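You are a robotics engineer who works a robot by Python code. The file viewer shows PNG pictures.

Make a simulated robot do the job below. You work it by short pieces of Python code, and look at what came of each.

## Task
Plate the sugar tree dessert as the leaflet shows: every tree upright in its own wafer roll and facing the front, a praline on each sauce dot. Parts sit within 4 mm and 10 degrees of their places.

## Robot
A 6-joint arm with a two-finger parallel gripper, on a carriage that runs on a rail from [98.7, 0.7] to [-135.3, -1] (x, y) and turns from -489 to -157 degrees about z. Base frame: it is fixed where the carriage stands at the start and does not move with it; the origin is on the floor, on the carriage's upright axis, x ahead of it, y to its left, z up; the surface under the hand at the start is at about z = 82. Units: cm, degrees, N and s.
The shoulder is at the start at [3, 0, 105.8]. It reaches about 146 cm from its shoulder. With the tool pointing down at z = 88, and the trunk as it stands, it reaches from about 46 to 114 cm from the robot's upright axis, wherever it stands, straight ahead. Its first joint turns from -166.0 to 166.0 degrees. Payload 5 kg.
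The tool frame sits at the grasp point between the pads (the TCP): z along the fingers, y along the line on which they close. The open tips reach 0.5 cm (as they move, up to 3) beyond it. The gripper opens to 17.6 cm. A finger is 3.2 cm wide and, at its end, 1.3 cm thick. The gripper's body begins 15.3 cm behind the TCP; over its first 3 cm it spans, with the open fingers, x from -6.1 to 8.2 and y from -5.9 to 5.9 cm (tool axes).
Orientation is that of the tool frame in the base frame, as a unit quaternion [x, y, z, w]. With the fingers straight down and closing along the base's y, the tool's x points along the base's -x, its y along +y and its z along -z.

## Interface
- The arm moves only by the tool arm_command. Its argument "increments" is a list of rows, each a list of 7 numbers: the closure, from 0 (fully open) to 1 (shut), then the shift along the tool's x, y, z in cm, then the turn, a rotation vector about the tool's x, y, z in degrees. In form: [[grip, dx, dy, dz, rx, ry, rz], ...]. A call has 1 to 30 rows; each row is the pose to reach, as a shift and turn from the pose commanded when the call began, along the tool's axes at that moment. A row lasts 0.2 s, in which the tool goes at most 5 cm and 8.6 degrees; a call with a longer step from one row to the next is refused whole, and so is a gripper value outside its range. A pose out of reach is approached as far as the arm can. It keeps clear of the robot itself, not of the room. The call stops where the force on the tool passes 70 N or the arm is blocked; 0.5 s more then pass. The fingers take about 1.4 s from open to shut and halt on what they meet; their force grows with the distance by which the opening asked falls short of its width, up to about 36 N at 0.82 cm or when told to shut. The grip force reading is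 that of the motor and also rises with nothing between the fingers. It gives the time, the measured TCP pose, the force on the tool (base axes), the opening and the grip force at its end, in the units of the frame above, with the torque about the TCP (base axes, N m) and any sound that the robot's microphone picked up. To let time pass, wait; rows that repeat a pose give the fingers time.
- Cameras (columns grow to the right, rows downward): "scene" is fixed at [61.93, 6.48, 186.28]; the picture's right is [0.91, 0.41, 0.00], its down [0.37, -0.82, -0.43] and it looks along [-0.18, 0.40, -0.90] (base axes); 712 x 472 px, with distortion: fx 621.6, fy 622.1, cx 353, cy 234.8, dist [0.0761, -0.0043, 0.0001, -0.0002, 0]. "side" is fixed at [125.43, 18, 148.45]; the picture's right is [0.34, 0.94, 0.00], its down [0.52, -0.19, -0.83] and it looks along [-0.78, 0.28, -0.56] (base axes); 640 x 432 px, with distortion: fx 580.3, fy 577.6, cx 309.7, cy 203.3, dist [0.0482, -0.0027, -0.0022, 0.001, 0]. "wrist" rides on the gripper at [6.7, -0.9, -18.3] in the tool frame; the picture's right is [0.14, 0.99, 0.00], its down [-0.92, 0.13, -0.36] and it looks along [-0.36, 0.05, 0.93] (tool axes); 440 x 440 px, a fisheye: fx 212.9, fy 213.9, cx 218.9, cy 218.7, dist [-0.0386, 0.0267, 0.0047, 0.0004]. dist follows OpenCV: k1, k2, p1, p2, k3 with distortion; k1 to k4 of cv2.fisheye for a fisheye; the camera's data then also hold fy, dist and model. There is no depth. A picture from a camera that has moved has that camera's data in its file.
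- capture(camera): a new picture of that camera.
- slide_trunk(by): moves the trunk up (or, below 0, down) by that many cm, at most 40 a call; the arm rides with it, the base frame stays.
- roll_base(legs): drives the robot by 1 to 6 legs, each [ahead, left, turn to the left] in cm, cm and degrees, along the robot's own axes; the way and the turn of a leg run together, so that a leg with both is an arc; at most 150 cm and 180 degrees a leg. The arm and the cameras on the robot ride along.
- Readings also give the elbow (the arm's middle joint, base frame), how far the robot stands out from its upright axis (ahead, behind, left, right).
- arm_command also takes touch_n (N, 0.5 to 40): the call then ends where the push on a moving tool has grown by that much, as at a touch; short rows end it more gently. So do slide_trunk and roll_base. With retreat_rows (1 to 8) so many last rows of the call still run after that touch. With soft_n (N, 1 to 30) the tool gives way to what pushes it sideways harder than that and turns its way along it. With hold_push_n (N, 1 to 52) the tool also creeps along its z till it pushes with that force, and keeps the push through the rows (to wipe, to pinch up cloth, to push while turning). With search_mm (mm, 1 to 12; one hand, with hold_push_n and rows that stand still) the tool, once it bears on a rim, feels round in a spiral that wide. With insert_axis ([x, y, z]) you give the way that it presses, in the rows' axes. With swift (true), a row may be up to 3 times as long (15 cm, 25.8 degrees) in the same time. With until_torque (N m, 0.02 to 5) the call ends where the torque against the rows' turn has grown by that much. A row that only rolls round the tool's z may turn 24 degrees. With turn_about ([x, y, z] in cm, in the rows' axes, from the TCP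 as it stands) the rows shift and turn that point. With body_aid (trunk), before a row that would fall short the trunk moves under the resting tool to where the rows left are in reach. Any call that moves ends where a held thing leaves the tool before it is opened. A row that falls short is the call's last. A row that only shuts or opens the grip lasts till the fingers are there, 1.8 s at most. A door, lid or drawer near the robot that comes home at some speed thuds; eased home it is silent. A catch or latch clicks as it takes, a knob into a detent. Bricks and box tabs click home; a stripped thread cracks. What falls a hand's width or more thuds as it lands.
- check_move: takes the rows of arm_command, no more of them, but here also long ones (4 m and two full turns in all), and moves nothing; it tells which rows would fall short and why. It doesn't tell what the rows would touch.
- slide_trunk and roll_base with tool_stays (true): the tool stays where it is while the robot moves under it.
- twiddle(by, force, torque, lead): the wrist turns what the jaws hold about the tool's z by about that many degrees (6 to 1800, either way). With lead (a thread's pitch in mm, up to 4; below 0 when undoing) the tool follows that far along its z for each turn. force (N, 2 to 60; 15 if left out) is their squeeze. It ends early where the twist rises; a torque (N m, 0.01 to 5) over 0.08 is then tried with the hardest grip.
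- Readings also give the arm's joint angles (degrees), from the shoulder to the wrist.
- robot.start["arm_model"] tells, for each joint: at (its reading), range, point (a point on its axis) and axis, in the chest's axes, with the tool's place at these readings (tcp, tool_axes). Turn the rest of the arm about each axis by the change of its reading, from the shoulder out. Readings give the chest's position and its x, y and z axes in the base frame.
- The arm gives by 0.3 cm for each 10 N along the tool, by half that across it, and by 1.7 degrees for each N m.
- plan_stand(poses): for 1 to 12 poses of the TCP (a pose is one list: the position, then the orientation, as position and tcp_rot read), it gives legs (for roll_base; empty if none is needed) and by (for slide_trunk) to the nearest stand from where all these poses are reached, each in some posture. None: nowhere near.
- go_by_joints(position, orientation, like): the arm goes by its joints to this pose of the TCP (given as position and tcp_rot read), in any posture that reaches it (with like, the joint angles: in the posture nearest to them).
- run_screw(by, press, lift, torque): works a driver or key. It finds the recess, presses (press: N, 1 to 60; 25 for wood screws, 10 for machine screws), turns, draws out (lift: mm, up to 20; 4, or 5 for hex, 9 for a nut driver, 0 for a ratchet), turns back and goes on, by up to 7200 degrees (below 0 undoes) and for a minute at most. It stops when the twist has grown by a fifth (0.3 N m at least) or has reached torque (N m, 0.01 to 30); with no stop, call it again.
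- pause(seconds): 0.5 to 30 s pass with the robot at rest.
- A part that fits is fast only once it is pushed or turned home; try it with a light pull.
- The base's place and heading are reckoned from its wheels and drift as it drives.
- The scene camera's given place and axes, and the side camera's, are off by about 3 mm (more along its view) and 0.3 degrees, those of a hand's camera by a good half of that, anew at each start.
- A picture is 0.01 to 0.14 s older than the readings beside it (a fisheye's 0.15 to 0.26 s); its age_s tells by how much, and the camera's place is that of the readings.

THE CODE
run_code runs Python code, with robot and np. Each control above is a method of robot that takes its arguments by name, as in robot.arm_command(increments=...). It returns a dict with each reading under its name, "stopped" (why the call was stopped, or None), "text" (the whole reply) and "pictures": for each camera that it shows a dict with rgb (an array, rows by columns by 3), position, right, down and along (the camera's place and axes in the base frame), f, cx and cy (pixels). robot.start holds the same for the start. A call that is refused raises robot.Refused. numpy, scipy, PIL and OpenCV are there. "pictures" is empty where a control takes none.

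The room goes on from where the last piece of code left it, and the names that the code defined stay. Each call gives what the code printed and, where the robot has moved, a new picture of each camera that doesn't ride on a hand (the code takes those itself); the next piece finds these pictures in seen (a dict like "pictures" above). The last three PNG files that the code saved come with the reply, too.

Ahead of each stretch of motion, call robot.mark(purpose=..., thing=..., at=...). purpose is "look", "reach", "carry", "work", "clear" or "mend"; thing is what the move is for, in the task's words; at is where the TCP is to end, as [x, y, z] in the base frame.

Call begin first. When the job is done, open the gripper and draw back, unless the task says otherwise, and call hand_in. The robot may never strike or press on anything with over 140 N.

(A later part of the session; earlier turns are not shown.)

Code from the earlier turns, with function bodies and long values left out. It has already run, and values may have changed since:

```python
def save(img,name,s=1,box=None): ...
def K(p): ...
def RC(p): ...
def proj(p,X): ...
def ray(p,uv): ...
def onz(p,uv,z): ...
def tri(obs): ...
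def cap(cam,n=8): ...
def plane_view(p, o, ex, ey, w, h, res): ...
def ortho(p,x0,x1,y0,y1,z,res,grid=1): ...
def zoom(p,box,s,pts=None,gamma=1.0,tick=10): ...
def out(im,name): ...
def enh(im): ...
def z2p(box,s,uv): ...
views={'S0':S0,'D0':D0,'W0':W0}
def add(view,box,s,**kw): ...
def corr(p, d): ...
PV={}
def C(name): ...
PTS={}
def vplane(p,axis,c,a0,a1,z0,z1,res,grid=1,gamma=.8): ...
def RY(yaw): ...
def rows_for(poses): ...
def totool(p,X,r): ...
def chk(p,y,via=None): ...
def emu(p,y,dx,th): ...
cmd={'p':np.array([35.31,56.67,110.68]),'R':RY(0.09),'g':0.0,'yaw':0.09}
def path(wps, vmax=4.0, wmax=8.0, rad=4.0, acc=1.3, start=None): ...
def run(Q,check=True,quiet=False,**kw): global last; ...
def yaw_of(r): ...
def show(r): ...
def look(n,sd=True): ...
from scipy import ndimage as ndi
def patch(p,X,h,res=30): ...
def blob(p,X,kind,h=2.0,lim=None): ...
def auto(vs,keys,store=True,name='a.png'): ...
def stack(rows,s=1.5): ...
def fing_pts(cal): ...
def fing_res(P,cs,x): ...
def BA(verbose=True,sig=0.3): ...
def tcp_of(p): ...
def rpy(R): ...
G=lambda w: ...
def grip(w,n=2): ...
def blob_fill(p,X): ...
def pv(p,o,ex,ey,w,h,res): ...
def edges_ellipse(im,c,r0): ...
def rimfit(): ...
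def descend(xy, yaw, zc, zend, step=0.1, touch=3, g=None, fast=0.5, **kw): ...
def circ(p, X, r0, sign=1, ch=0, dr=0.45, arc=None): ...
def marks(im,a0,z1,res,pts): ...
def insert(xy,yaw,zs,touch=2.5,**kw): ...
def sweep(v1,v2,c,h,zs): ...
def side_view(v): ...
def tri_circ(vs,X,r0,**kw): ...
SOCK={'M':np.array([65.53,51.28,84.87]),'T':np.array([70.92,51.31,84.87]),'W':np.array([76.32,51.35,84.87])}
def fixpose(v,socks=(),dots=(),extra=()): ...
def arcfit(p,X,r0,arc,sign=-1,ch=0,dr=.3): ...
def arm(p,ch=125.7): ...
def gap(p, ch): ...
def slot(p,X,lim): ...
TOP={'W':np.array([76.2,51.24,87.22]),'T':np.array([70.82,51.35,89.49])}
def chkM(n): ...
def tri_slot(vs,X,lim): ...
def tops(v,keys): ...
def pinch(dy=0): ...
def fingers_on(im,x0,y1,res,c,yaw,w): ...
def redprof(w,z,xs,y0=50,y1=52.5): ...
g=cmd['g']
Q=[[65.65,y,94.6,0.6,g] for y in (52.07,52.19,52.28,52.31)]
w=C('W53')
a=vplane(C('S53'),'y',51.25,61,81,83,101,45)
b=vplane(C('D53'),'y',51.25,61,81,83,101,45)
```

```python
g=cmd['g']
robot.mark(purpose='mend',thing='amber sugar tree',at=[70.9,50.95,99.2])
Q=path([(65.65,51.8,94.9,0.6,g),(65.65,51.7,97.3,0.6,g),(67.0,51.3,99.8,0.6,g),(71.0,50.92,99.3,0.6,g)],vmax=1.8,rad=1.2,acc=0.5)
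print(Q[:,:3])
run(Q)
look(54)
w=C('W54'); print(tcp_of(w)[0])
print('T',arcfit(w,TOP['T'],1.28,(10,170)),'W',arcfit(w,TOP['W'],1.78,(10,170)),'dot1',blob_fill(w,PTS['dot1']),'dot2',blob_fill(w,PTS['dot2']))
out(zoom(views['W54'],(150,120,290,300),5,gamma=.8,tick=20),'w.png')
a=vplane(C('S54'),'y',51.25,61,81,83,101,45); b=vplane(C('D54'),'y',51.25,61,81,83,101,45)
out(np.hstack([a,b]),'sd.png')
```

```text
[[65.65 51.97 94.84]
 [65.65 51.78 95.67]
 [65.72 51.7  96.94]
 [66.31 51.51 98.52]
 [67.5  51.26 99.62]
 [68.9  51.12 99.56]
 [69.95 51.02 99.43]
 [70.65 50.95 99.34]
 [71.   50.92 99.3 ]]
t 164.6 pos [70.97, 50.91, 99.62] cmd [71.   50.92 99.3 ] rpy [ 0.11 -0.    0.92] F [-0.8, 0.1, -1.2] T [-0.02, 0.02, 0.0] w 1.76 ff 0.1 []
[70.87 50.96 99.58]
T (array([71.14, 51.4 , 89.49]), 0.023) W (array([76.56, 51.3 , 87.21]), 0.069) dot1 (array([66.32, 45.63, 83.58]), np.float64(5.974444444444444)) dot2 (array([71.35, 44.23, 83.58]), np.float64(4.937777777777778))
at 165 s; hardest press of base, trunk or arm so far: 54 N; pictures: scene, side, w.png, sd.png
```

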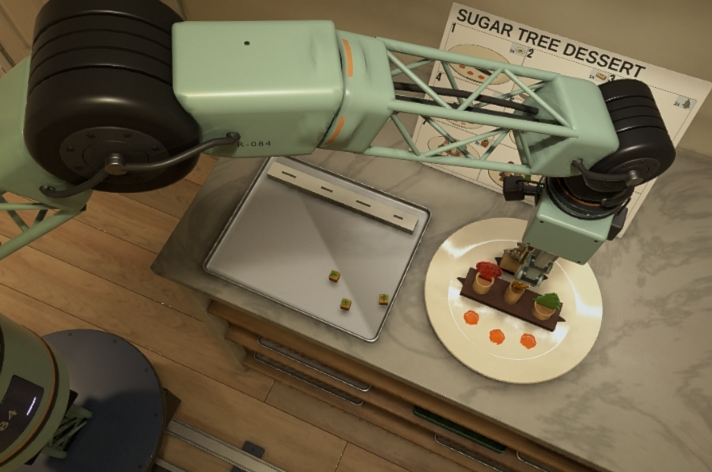

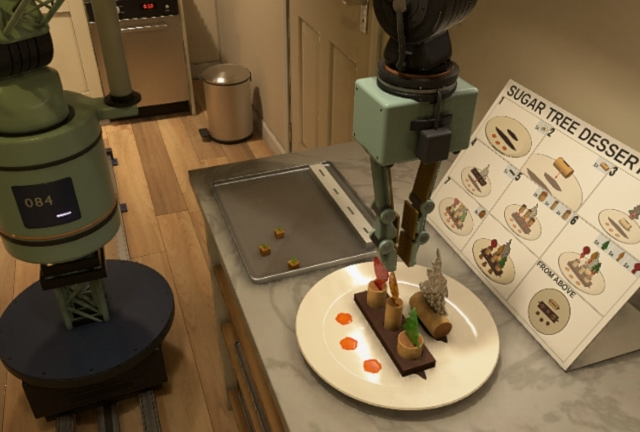

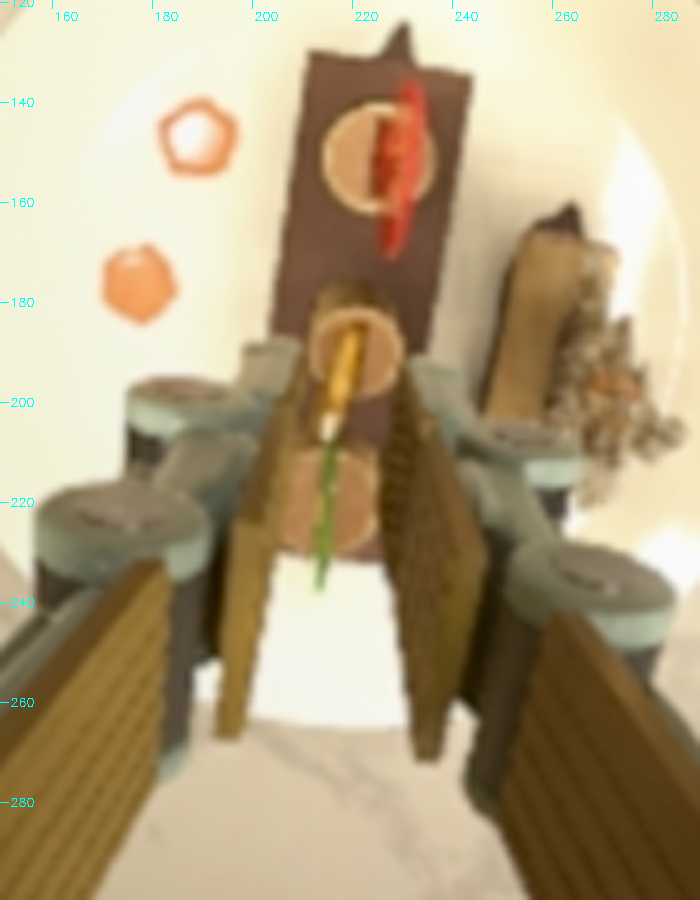

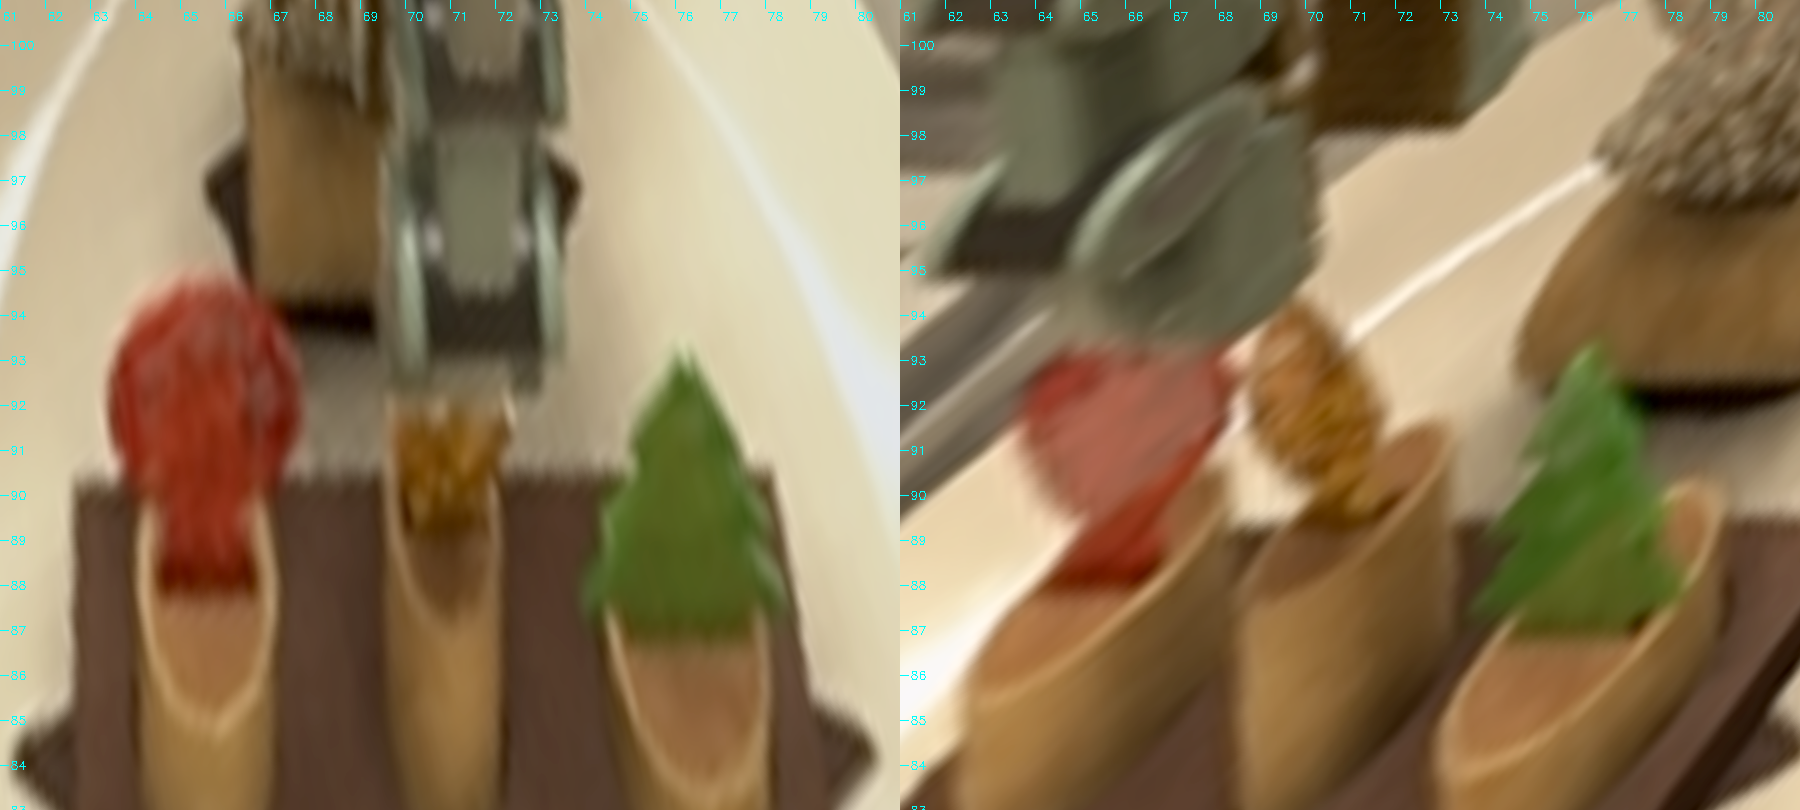

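```python
w=C('W54')
ex=[]
for k,r,arc in (('T',1.28,(10,170)),('M',1.53,(190,350))):
    Y,e=arcfit(w,TOP[k]+[.3,.05,0],r,arc); print(k,Y,e); ex.append((TOP[k],proj(w,Y)[0]))
fixpose('W54',dots=('dot2',),extra=ex)
w=C('W54'); print(tcp_of(w)[0],w['position'])
out(np.hstack([ortho(w,62,69,48,55,88.29,80),ortho(w,62,69,48,55,91.6,80),ortho(w,62,69,48,55,93.5,80)]),'o.png')
out(np.hstack([ortho(w,67.5,74.5,48,55,89.49,80),ortho(w,67.5,74.5,48,55,95.7,80)]),'o2.png')
```

```text
T [71.19 51.44 89.49] 0.027
M [65.91 51.2  88.29] 0.009
fix W54 [ 0.   -0.25 -0.05  0.13 -0.    0.02] res [-0.27 -0.23  0.27 -0.11  0.01 -0.01]
[70.57 50.92 99.53] [ 64.04  49.95 117.86]
at 165 s; hardest press of base, trunk or arm so far: 54 N; pictures: o.png, o2.png
```

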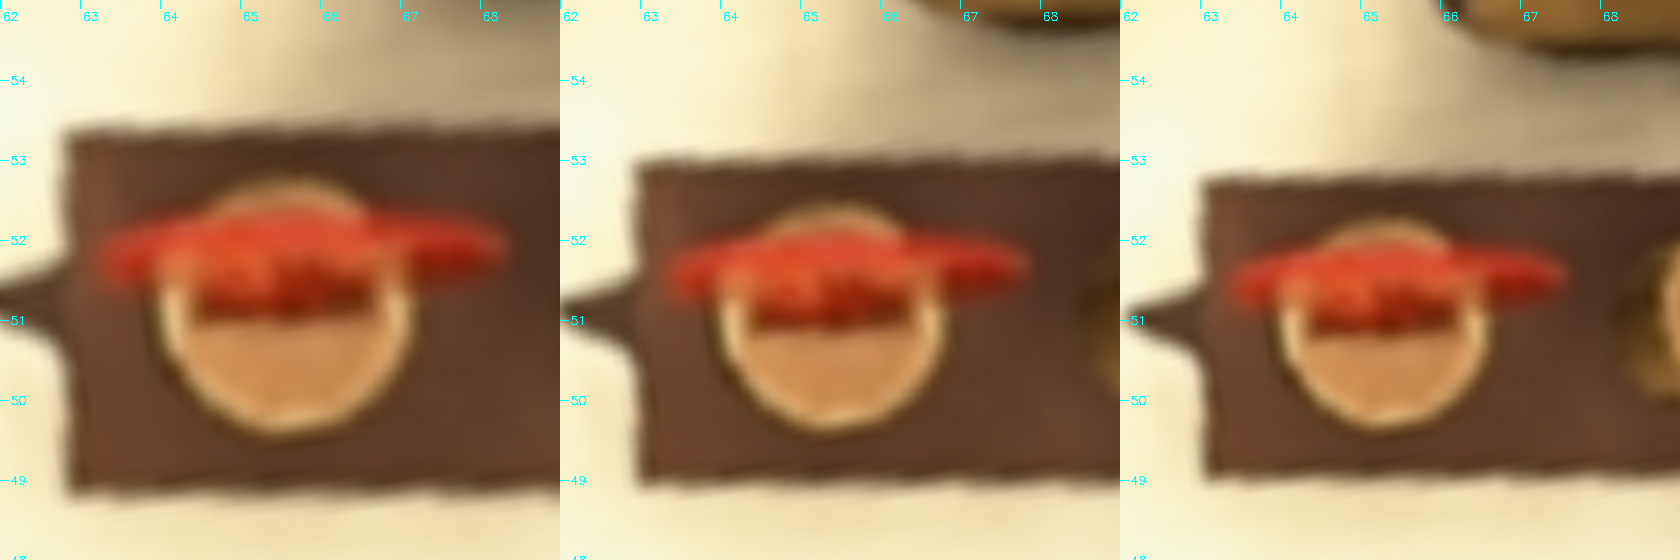

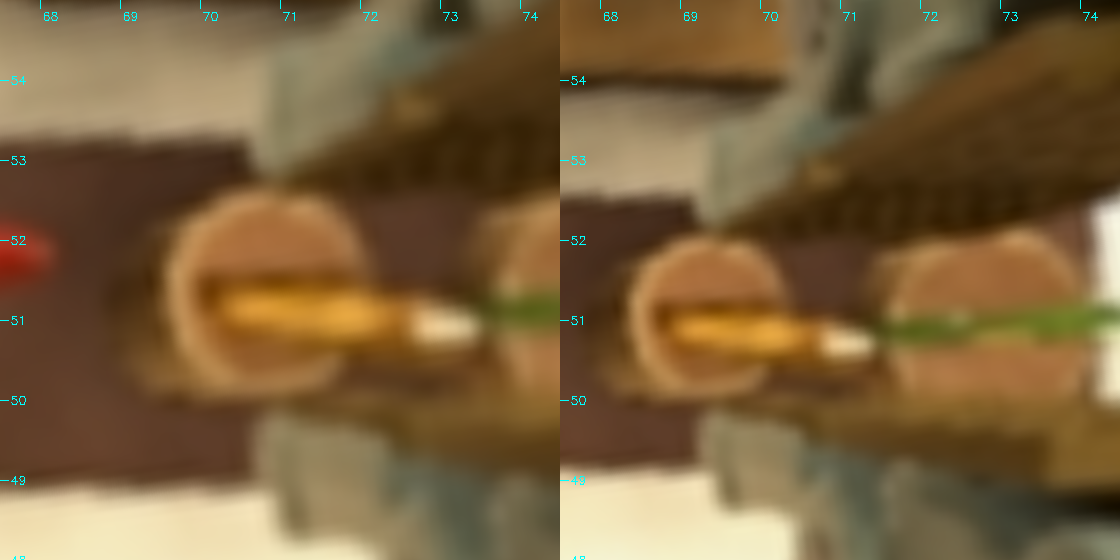

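```python
w=C('W54'); s=C('S53'); d=C('D53')
X=np.array([71.1,50.62,95.8])
ims=[]
for p in (w,s,d):
    u=proj(p,X)[0]; box=(int(u[0])-16,int(u[1])-16,int(u[0])+16,int(u[1])+24)
    ims.append(zoom(p,box,16,pts=[X,[70.83,51.35,89.49]],tick=5)); print(u,box)
out(np.hstack(ims),'z.png')
```

```text
[214.43 205.18] (198, 189, 230, 229)
[526.42 277.04] (510, 261, 542, 301)
[394.37 270.64] (378, 254, 410, 294)
at 165 s; hardest press of base, trunk or arm so far: 54 N; pictures: z.png
```

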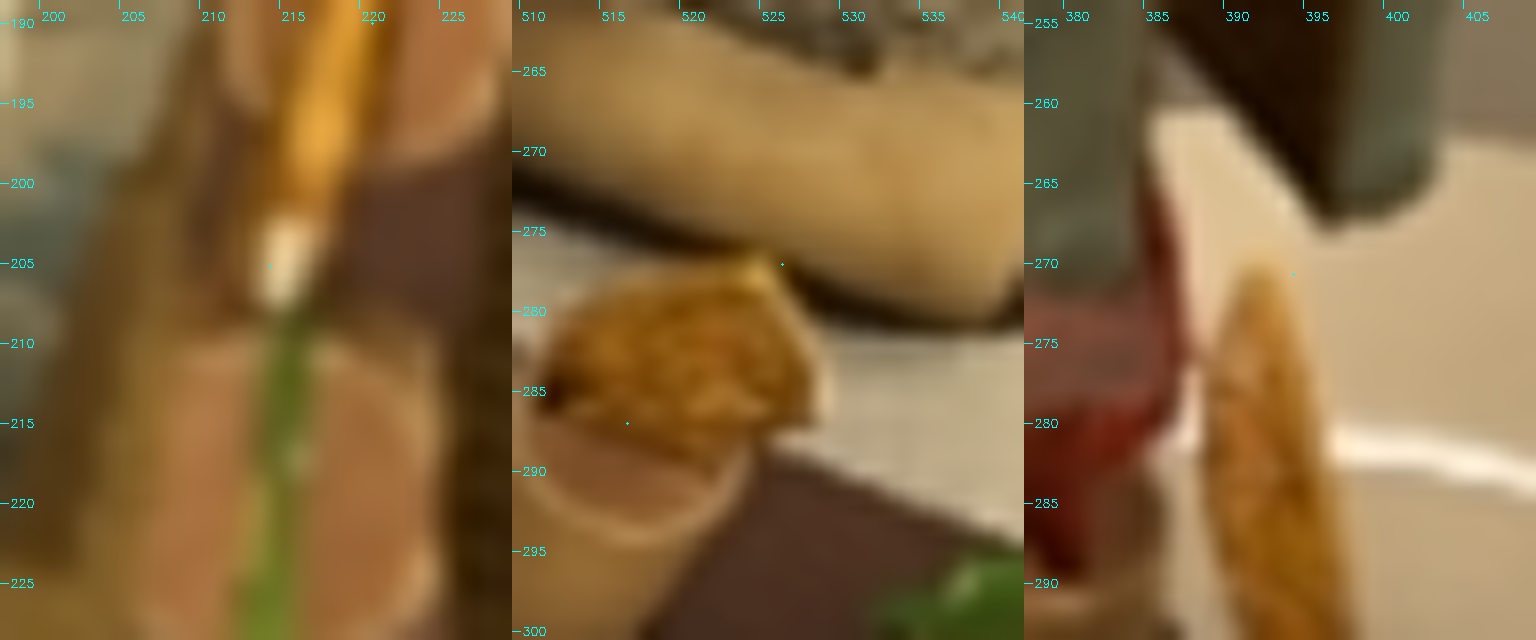

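```python
print(tri([(w,(215.2,204)),(s,(524.9,276.9)),(d,(392.2,270.4))]))
print(tri([(s,(524.9,276.9)),(d,(392.2,270.4))]))
print(tri([(w,(215.2,204)),(s,(524.9,276.9))]))
# side-camera check on roll rims
d=C('D54')
out(np.hstack([ortho(C('D53'),67.5,74.5,48,55,89.49,80),ortho(C('S53'),67.5,74.5,48,55,89.49,80),ortho(C('D53'),73,80,48,55,87.21,80)]),'o2.png')
```

```text
(array([70.9 , 50.56, 95.73]), [array([-1. , -0.8]), array([0.1, 0.1]), array([ 1.1, -0.2])])
(array([70.87, 50.48, 95.75]), [array([-0.2,  0.4]), array([ 0.5, -0.3])])
(array([70.95, 50.66, 95.63]), [array([-0.2, -0.5]), array([ 0.4, -0. ])])
at 165 s; hardest press of base, trunk or arm so far: 54 N; pictures: o2.png
```

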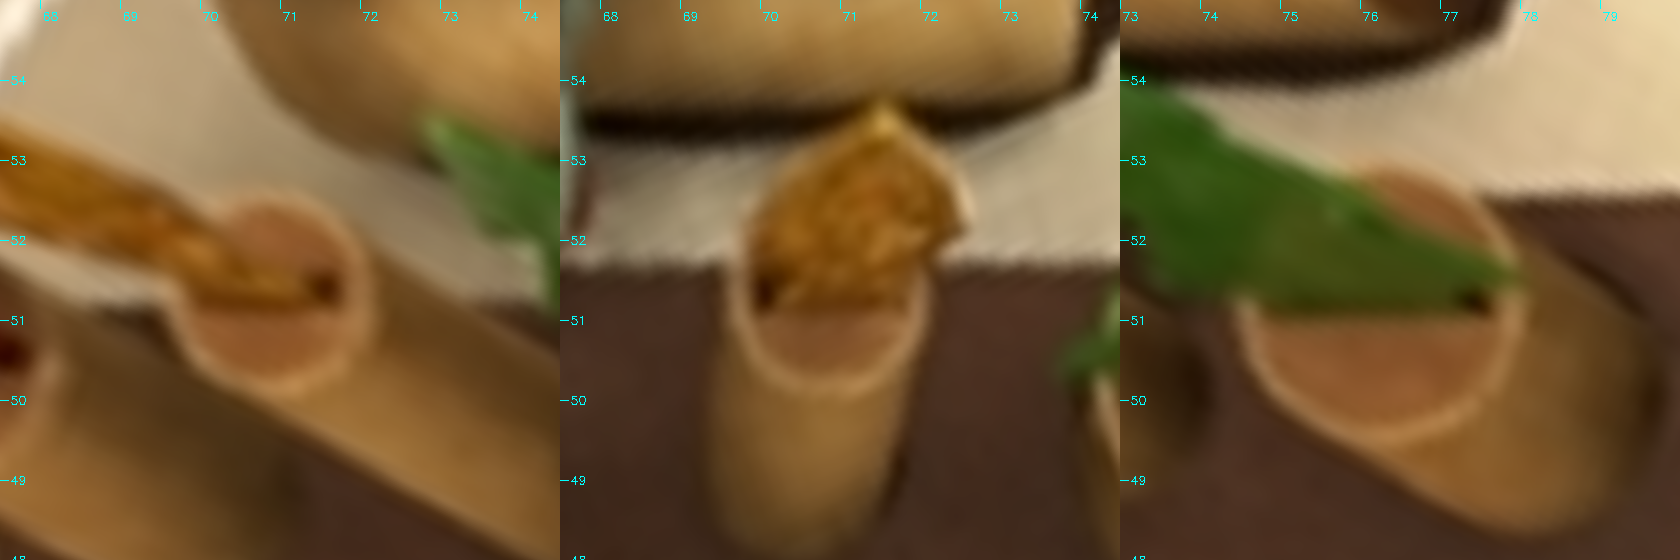

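```python
robot.mark(purpose='mend',thing='amber sugar tree',at=[70.9,52.25,96.8])
g=cmd['g']
Q=[[71.0,50.92,z,0.6,g] for z in (98.7,98.0,97.4,97.0)]+[[71.0,y,96.8,0.6,g] for y in (51.05,51.3,51.55,51.8,52.0,52.15,52.22)]
run(np.array(Q),touch_n=2.5)
look(55)
w=C('W55'); print(tcp_of(w)[0])
ex=[]
for k,r,arc in (('T',1.28,(30,170)),('M',1.53,(190,350))):
    Y,e=arcfit(w,TOP[k]+[.15,.05,0],r,arc); print(k,Y,e); ex.append((TOP[k],proj(w,Y)[0]))
fixpose('W55',dots=('dot1','dot2'),extra=ex)
w=C('W55'); print(tcp_of(w)[0],w['position'])
out(np.hstack([ortho(w,67.5,74.5,48,55,89.49,80),ortho(w,67.5,74.5,48,55,94.5,80),ortho(w,62,69,48,55,91.6,80)]),'o2.png')
a=vplane(C('S55'),'y',51.25,61,81,83,101,45); b=vplane(C('D55'),'y',51.25,61,81,83,101,45)
out(np.hstack([a,b]),'sd.png')
```

```text
t 167.3 pos [70.87, 52.24, 96.93] cmd [71.   52.22 96.8 ] rpy [ 0.11 -0.12  0.92] F [-0.2, 0.0, 0.1] T [-0.07, -0.03, -0.05] w 1.76 ff 0.0 []
[70.9  52.27 96.9 ]
T [70.85 51.56 89.49] 0.015
M [65.6  51.35 88.29] 0.013
fix W55 [-0.14 -0.04 -0.02  0.01 -0.06 -0.01] res [-0.29 -0.06  0.12 -0.06  0.    0.09]
[70.87 52.11 96.9 ] [ 64.29  51.14 115.21]
at 167 s; hardest press of base, trunk or arm so far: 54 N; pictures: scene, side, o2.png, sd.png
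```

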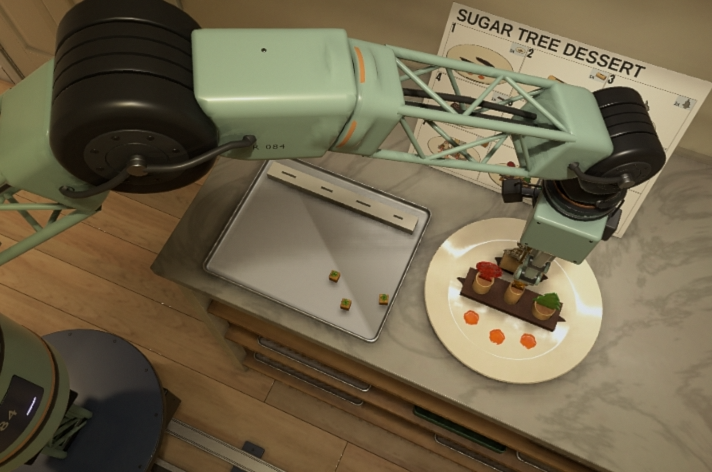

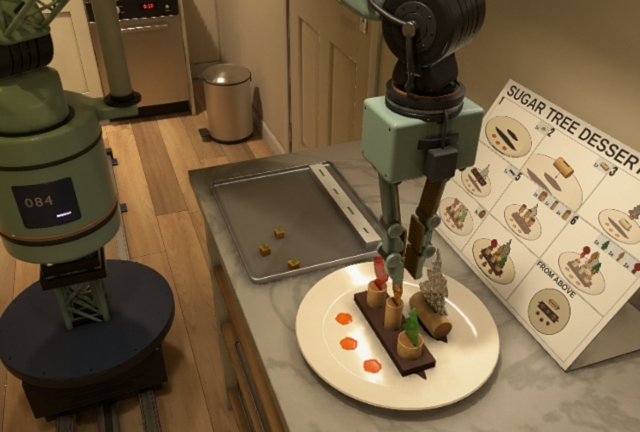

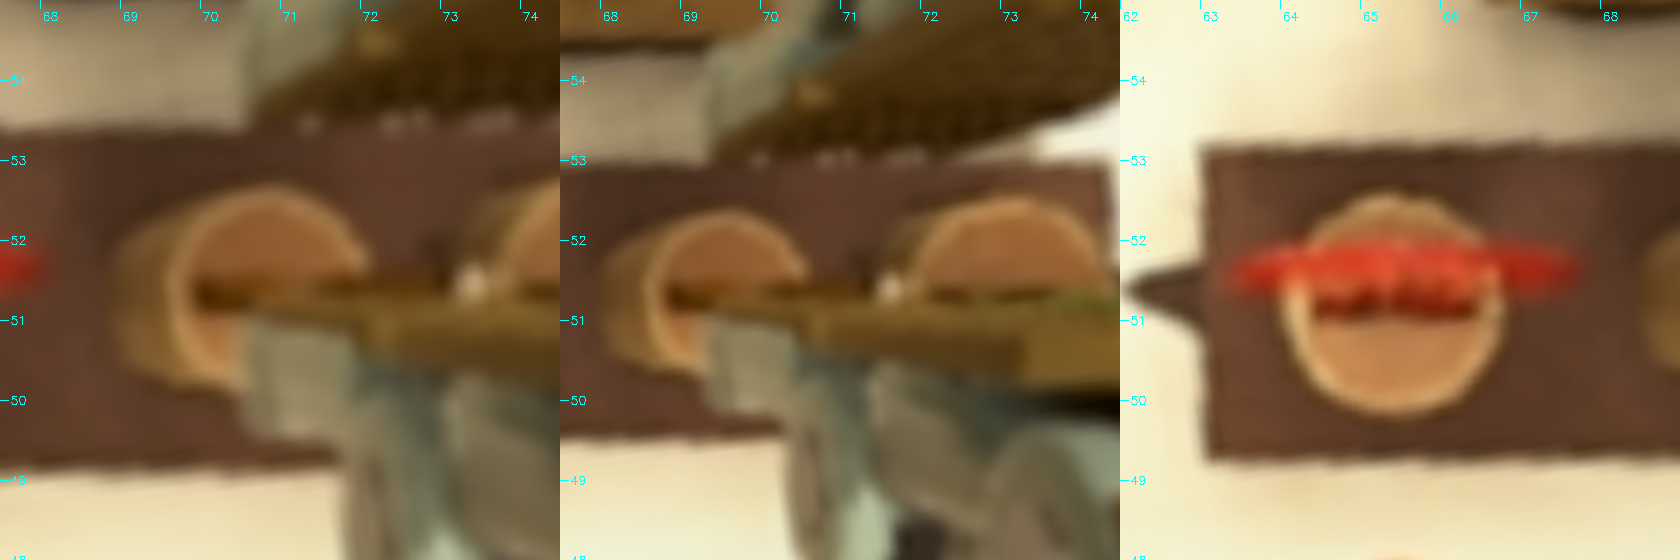

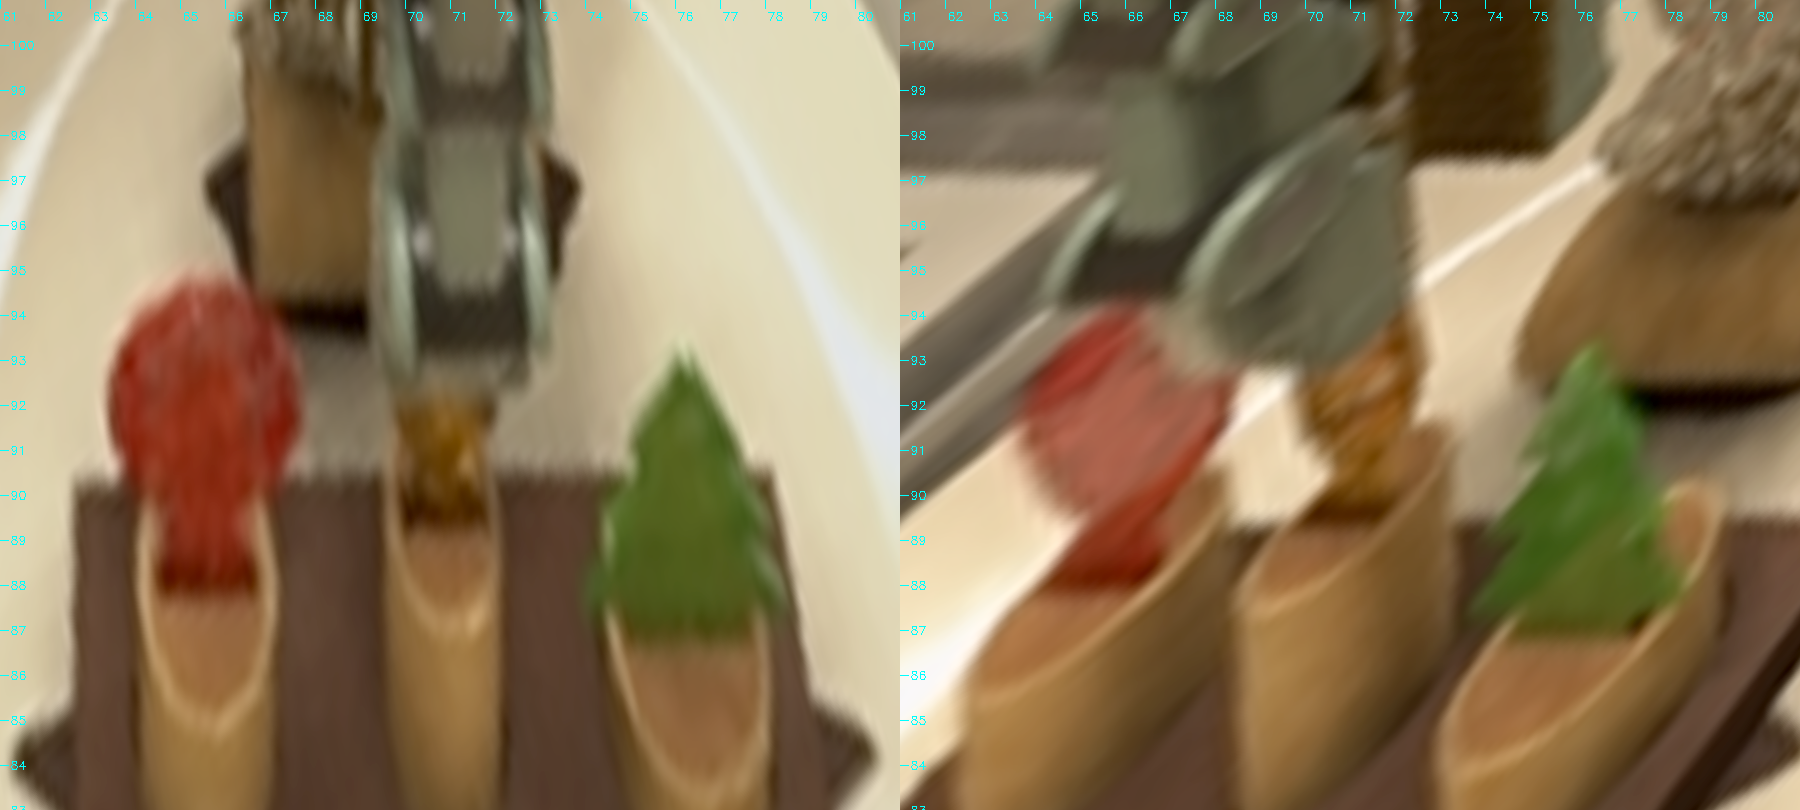

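```python
g=cmd['g']
Q=[[71.0,y,96.8,0.6,g] for y in (52.30,52.37,52.41)]
run(np.array(Q),touch_n=2.5)
look(56)
def fixT(v):
    PV.pop(v,None); w=C(v); ex=[]
    for k,r,arc in (('T',1.28,(30,170)),('M',1.53,(190,350))):
        Y,e=arcfit(w,TOP[k]+[.1,.1,0],r,arc); print(k,Y,e); ex.append((TOP[k],proj(w,Y)[0]))
    fixpose(v,dots=('dot1','dot2'),extra=ex)
    w=C(v); print(tcp_of(w)[0],w['position']); return w
w=fixT('W56')
out(np.hstack([ortho(w,67.5,74.5,48,55,89.49,80),ortho(w,67.5,74.5,48,55,95.7,80)]),'o2.png')
a=vplane(C('S56'),'y',51.25,61,81,83,101,45); b=vplane(C('D56'),'y',51.25,61,81,83,101,45)
out(np.hstack([a,b]),'sd.png')
```

```text
t 168.4 pos [70.93, 52.51, 96.92] cmd [71.   52.41 96.8 ] rpy [ 0.11 -0.12  0.92] F [-0.7, -0.3, 0.5] T [0.01, -0.03, 0.03] w 1.76 ff 0.0 []
T [70.93 51.29 89.49] 0.021
M [65.69 51.11 88.29] 0.015
fix W56 [ 0.07 -0.07 -0.03  0.03  0.03  0.01] res [-0.05 -0.01  0.16 -0.13 -0.03  0.05]
[70.87 52.37 96.77] [ 64.26  51.39 115.08]
at 168 s; hardest press of base, trunk or arm so far: 54 N; pictures: scene, side, o2.png, sd.png
```

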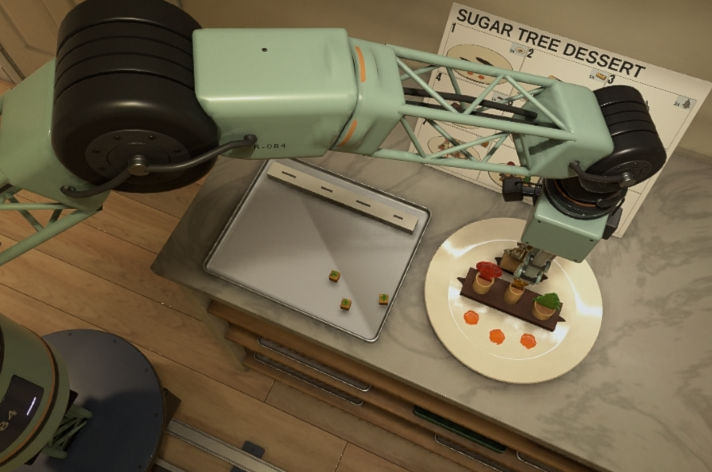

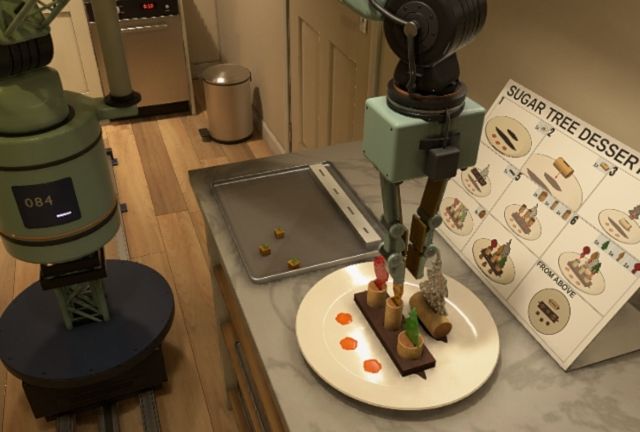

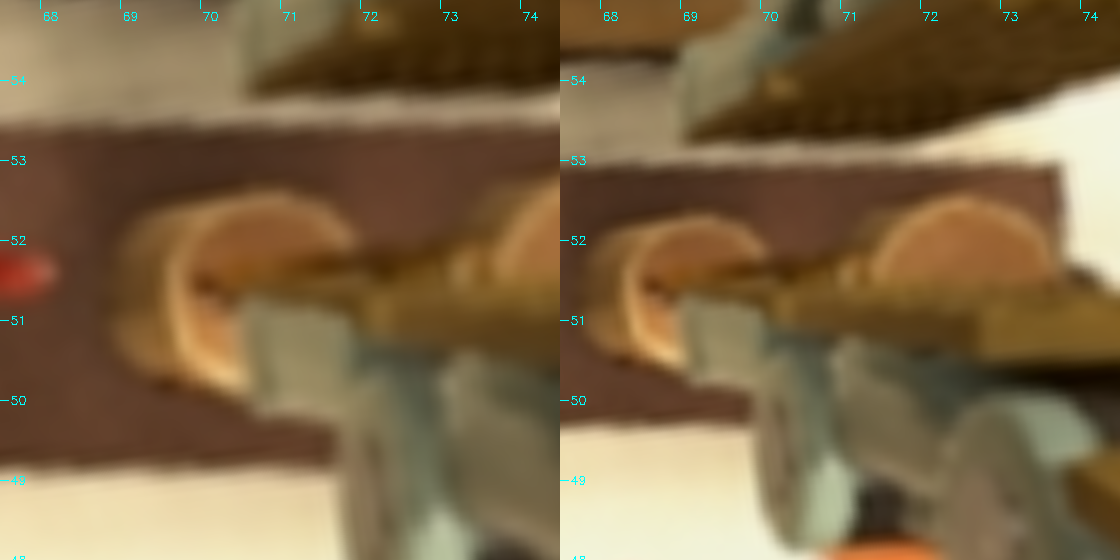

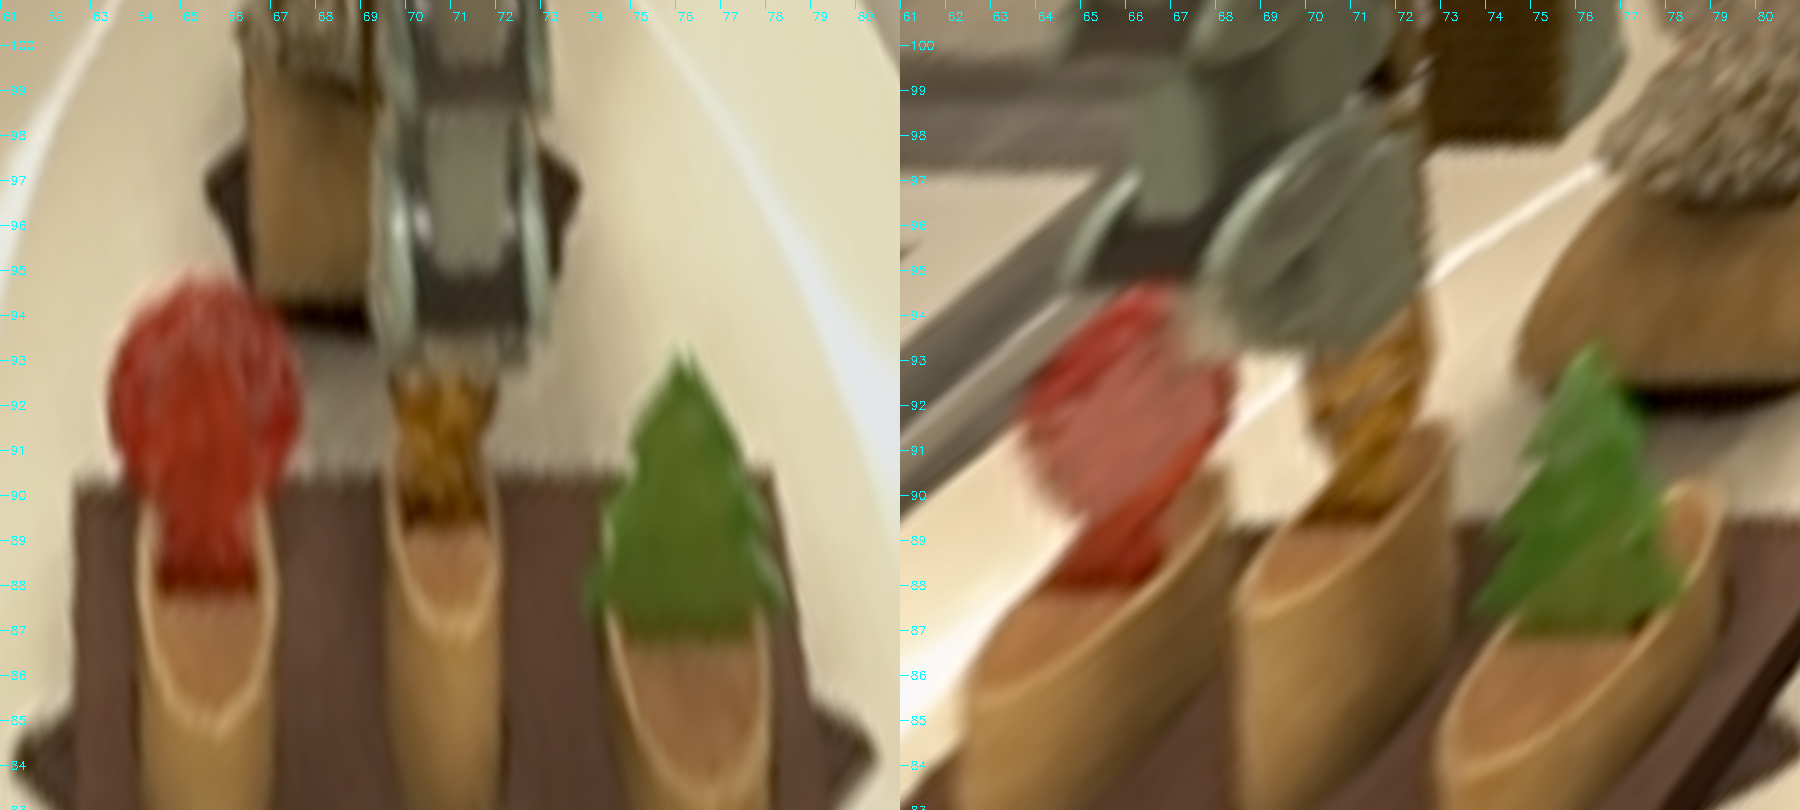

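```python
g=cmd['g']
robot.mark(purpose='clear',thing='amber sugar tree',at=[71,51.8,100])
Q=path([(71.0,51.9,97.1,0.6,g),(71.0,51.8,100.6,0.6,g),(68.0,47.5,100.6,3,g),(55,42.6,94.5,17,G(2.2)),(49.85,42.05,88.6,21,G(2.2))],vmax=3.6,rad=1.5,acc=0.6)
k=int(np.argmax(Q[:,2]>99.8))+1
print(Q)
```

```text
[[ 71.    52.04  97.11   0.6    0.9 ]
 [ 71.    51.88  98.07   0.6    0.9 ]
 [ 70.98  51.8   99.54   0.62   0.9 ]
 [ 70.17  50.61 100.6    1.26   0.9 ]
 [ 68.77  48.6  100.6    2.39   0.9 ]
 [ 66.52  46.94  99.91   4.59   0.9 ]
 [ 63.72  45.89  98.59   7.61   0.89]
 [ 60.92  44.83  97.28  10.62   0.89]
 [ 58.12  43.78  95.97  13.64   0.88]
 [ 55.68  42.87  94.78  16.25   0.88]
 [ 53.87  42.48  93.2   17.88   0.88]
 [ 52.53  42.34  91.67  18.92   0.88]
 [ 51.46  42.22  90.44  19.75   0.88]
 [ 50.65  42.14  89.52  20.38   0.88]
 [ 50.12  42.08  88.91  20.79   0.88]
 [ 49.85  42.05  88.6   21.     0.88]]
at 168 s; hardest press of base, trunk or arm so far: 54 N; pictures: none, as the robot has not moved
```

```python
robot.mark(purpose='clear',thing='amber sugar tree',at=[71,51.7,100.2])
Q=path([(71.0,51.9,97.1,0.6,g),(71.0,51.7,100.2,0.6,g)],vmax=2.0,rad=1.5,acc=0.5)
run(Q)
look(57)
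w=fixT('W57')
out(np.hstack([ortho(w,67.5,74.5,48,55,89.49,80),ortho(w,67.5,74.5,48,55,95.7,80),ortho(w,62,69,48,55,91.6,80)]),'o2.png')
a=vplane(C('S57'),'y',51.25,61,81,83,101,45); b=vplane(C('D57'),'y',51.25,61,81,83,101,45)
out(np.hstack([a,b]),'sd.png')
```

```text
t 169.9 pos [70.83, 51.72, 100.04] cmd [ 71.   51.7 100.2] rpy [ 0.11 -0.12  0.92] F [0.0, 0.2, -0.4] T [-0.03, -0.01, -0.02] w 1.76 ff 0.2 []
T [70.97 51.43 89.49] 0.017
M [65.71 51.2  88.29] 0.016
fix W57 [-0.02 -0.11 -0.02  0.06 -0.01  0.02] res [-0.28 -0.08  0.23 -0.01  0.03 -0.06]
[ 70.8   51.67 100.17] [ 64.19  50.67 118.47]
at 170 s; hardest press of base, trunk or arm so far: 54 N; pictures: scene, side, o2.png, sd.png
```

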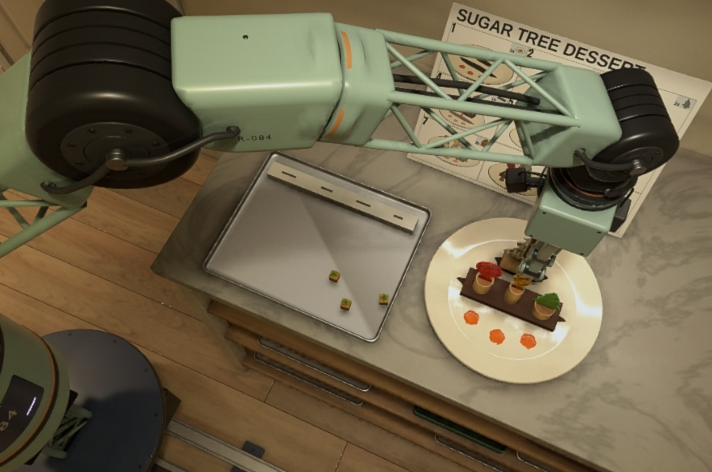

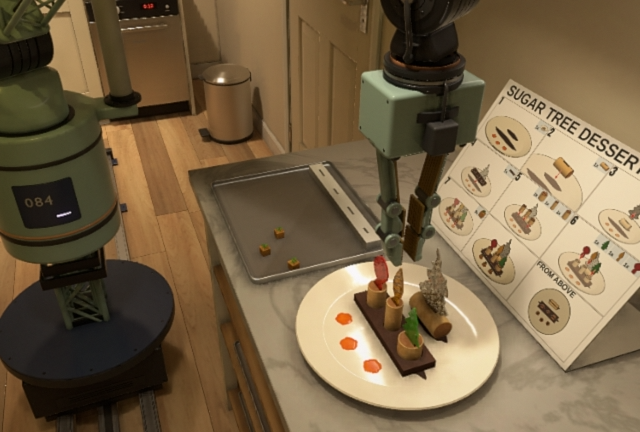

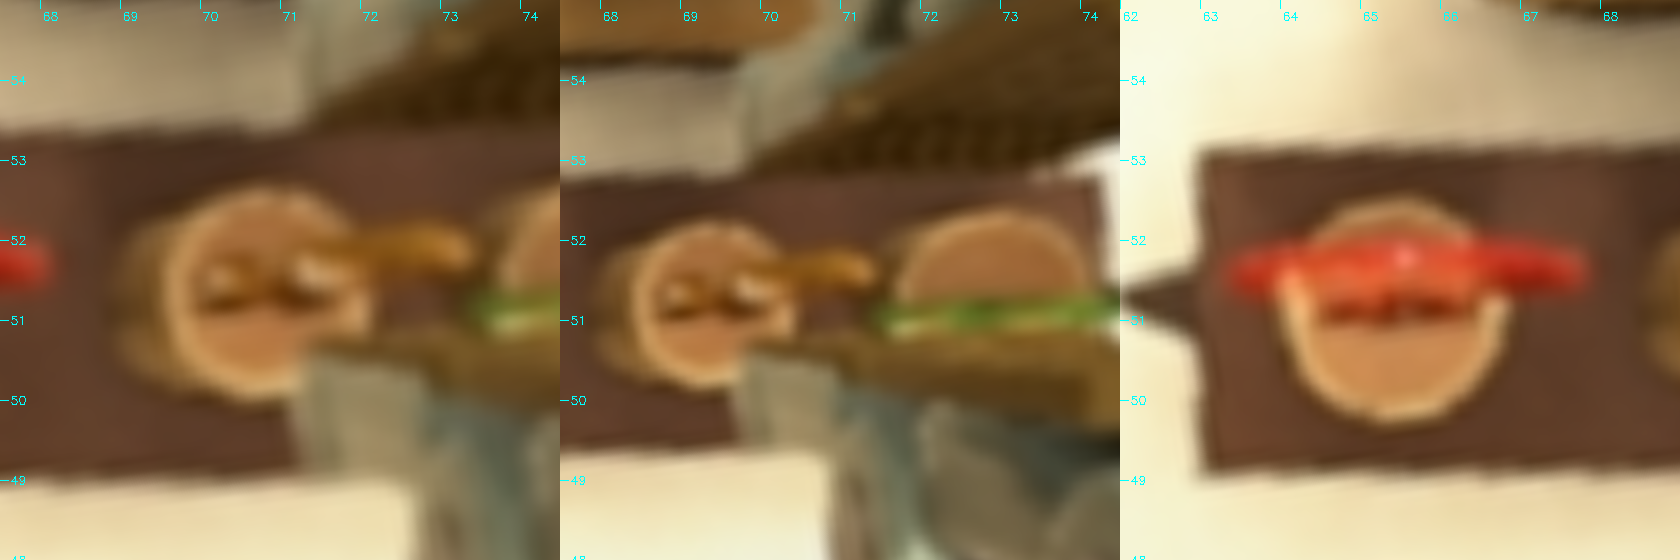

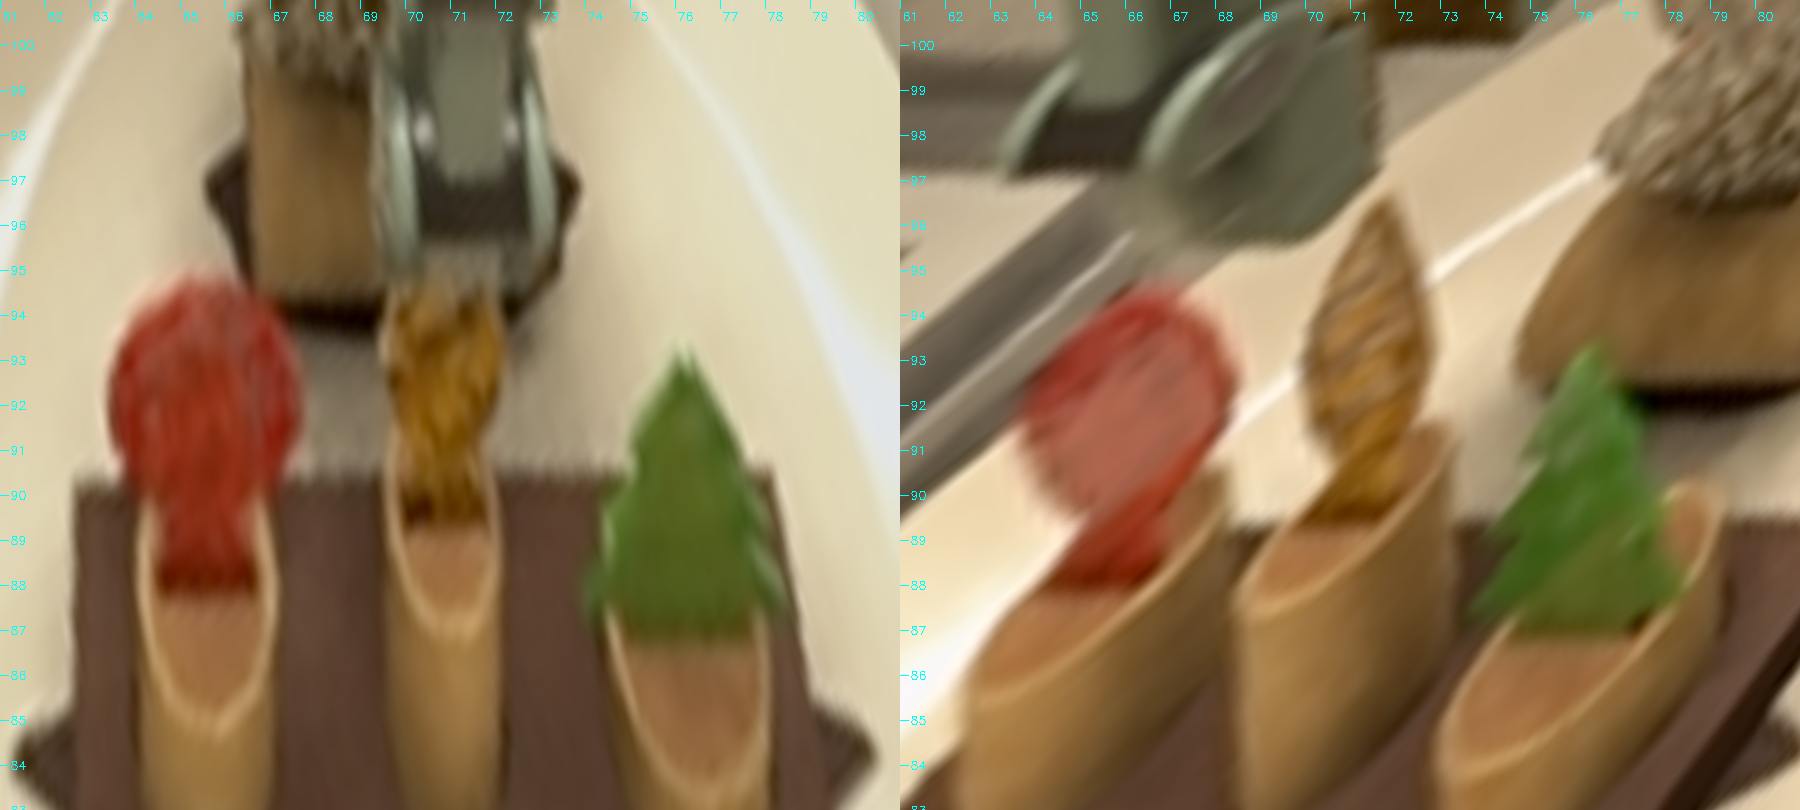

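```python
robot.mark(purpose='reach',thing='praline',at=[50.0,42.05,85.7])
Q=path([(67.5,47.5,100.2,3,g),(55,42.6,94.0,17,G(2.2)),(49.85,42.05,88.6,21,G(2.2))],vmax=4.0,rad=4,acc=1.0)
print(Q[:,:4])
run(Q)
look(58)
w=C('W58'); t,R=tcp_of(w); print(t,rpy(R))
ims=[]
for z in (84.25,83.7):
    im=ortho(w,46,55,38,47,z,90); fingers_on(im,46,47,90,t[:2],21,2.2); ims.append(im)
out(np.hstack(ims),'o.png')
out(zoom(views['W58'],(120,120,320,320),4,gamma=.8,tick=20),'w.png')
```

```text
[[ 70.44  51.03 100.2    0.98]
 [ 69.32  49.69 100.2    1.75]
 [ 67.43  47.93  99.89   3.32]
 [ 64.55  46.35  98.73   6.31]
 [ 61.27  45.06  97.11   9.97]
 [ 58.    43.78  95.48  13.64]
 [ 55.03  42.82  93.62  16.71]
 [ 52.86  42.38  91.74  18.65]
 [ 51.35  42.21  90.17  19.83]
 [ 50.35  42.1   89.12  20.61]
 [ 49.85  42.05  88.6   21.  ]]
t 172.5 pos [49.75, 42.11, 88.59] cmd [49.85 42.05 88.6 ] rpy [-0.13 -0.09 20.98] F [-0.6, 0.1, -0.1] T [0.04, -0.02, -0.04] w 2.15 ff 0.0 []
[49.82 42.04 88.61] [-0.25  0.01 20.98]
at 172 s; hardest press of base, trunk or arm so far: 54 N; pictures: scene, side, o.png, w.png
```

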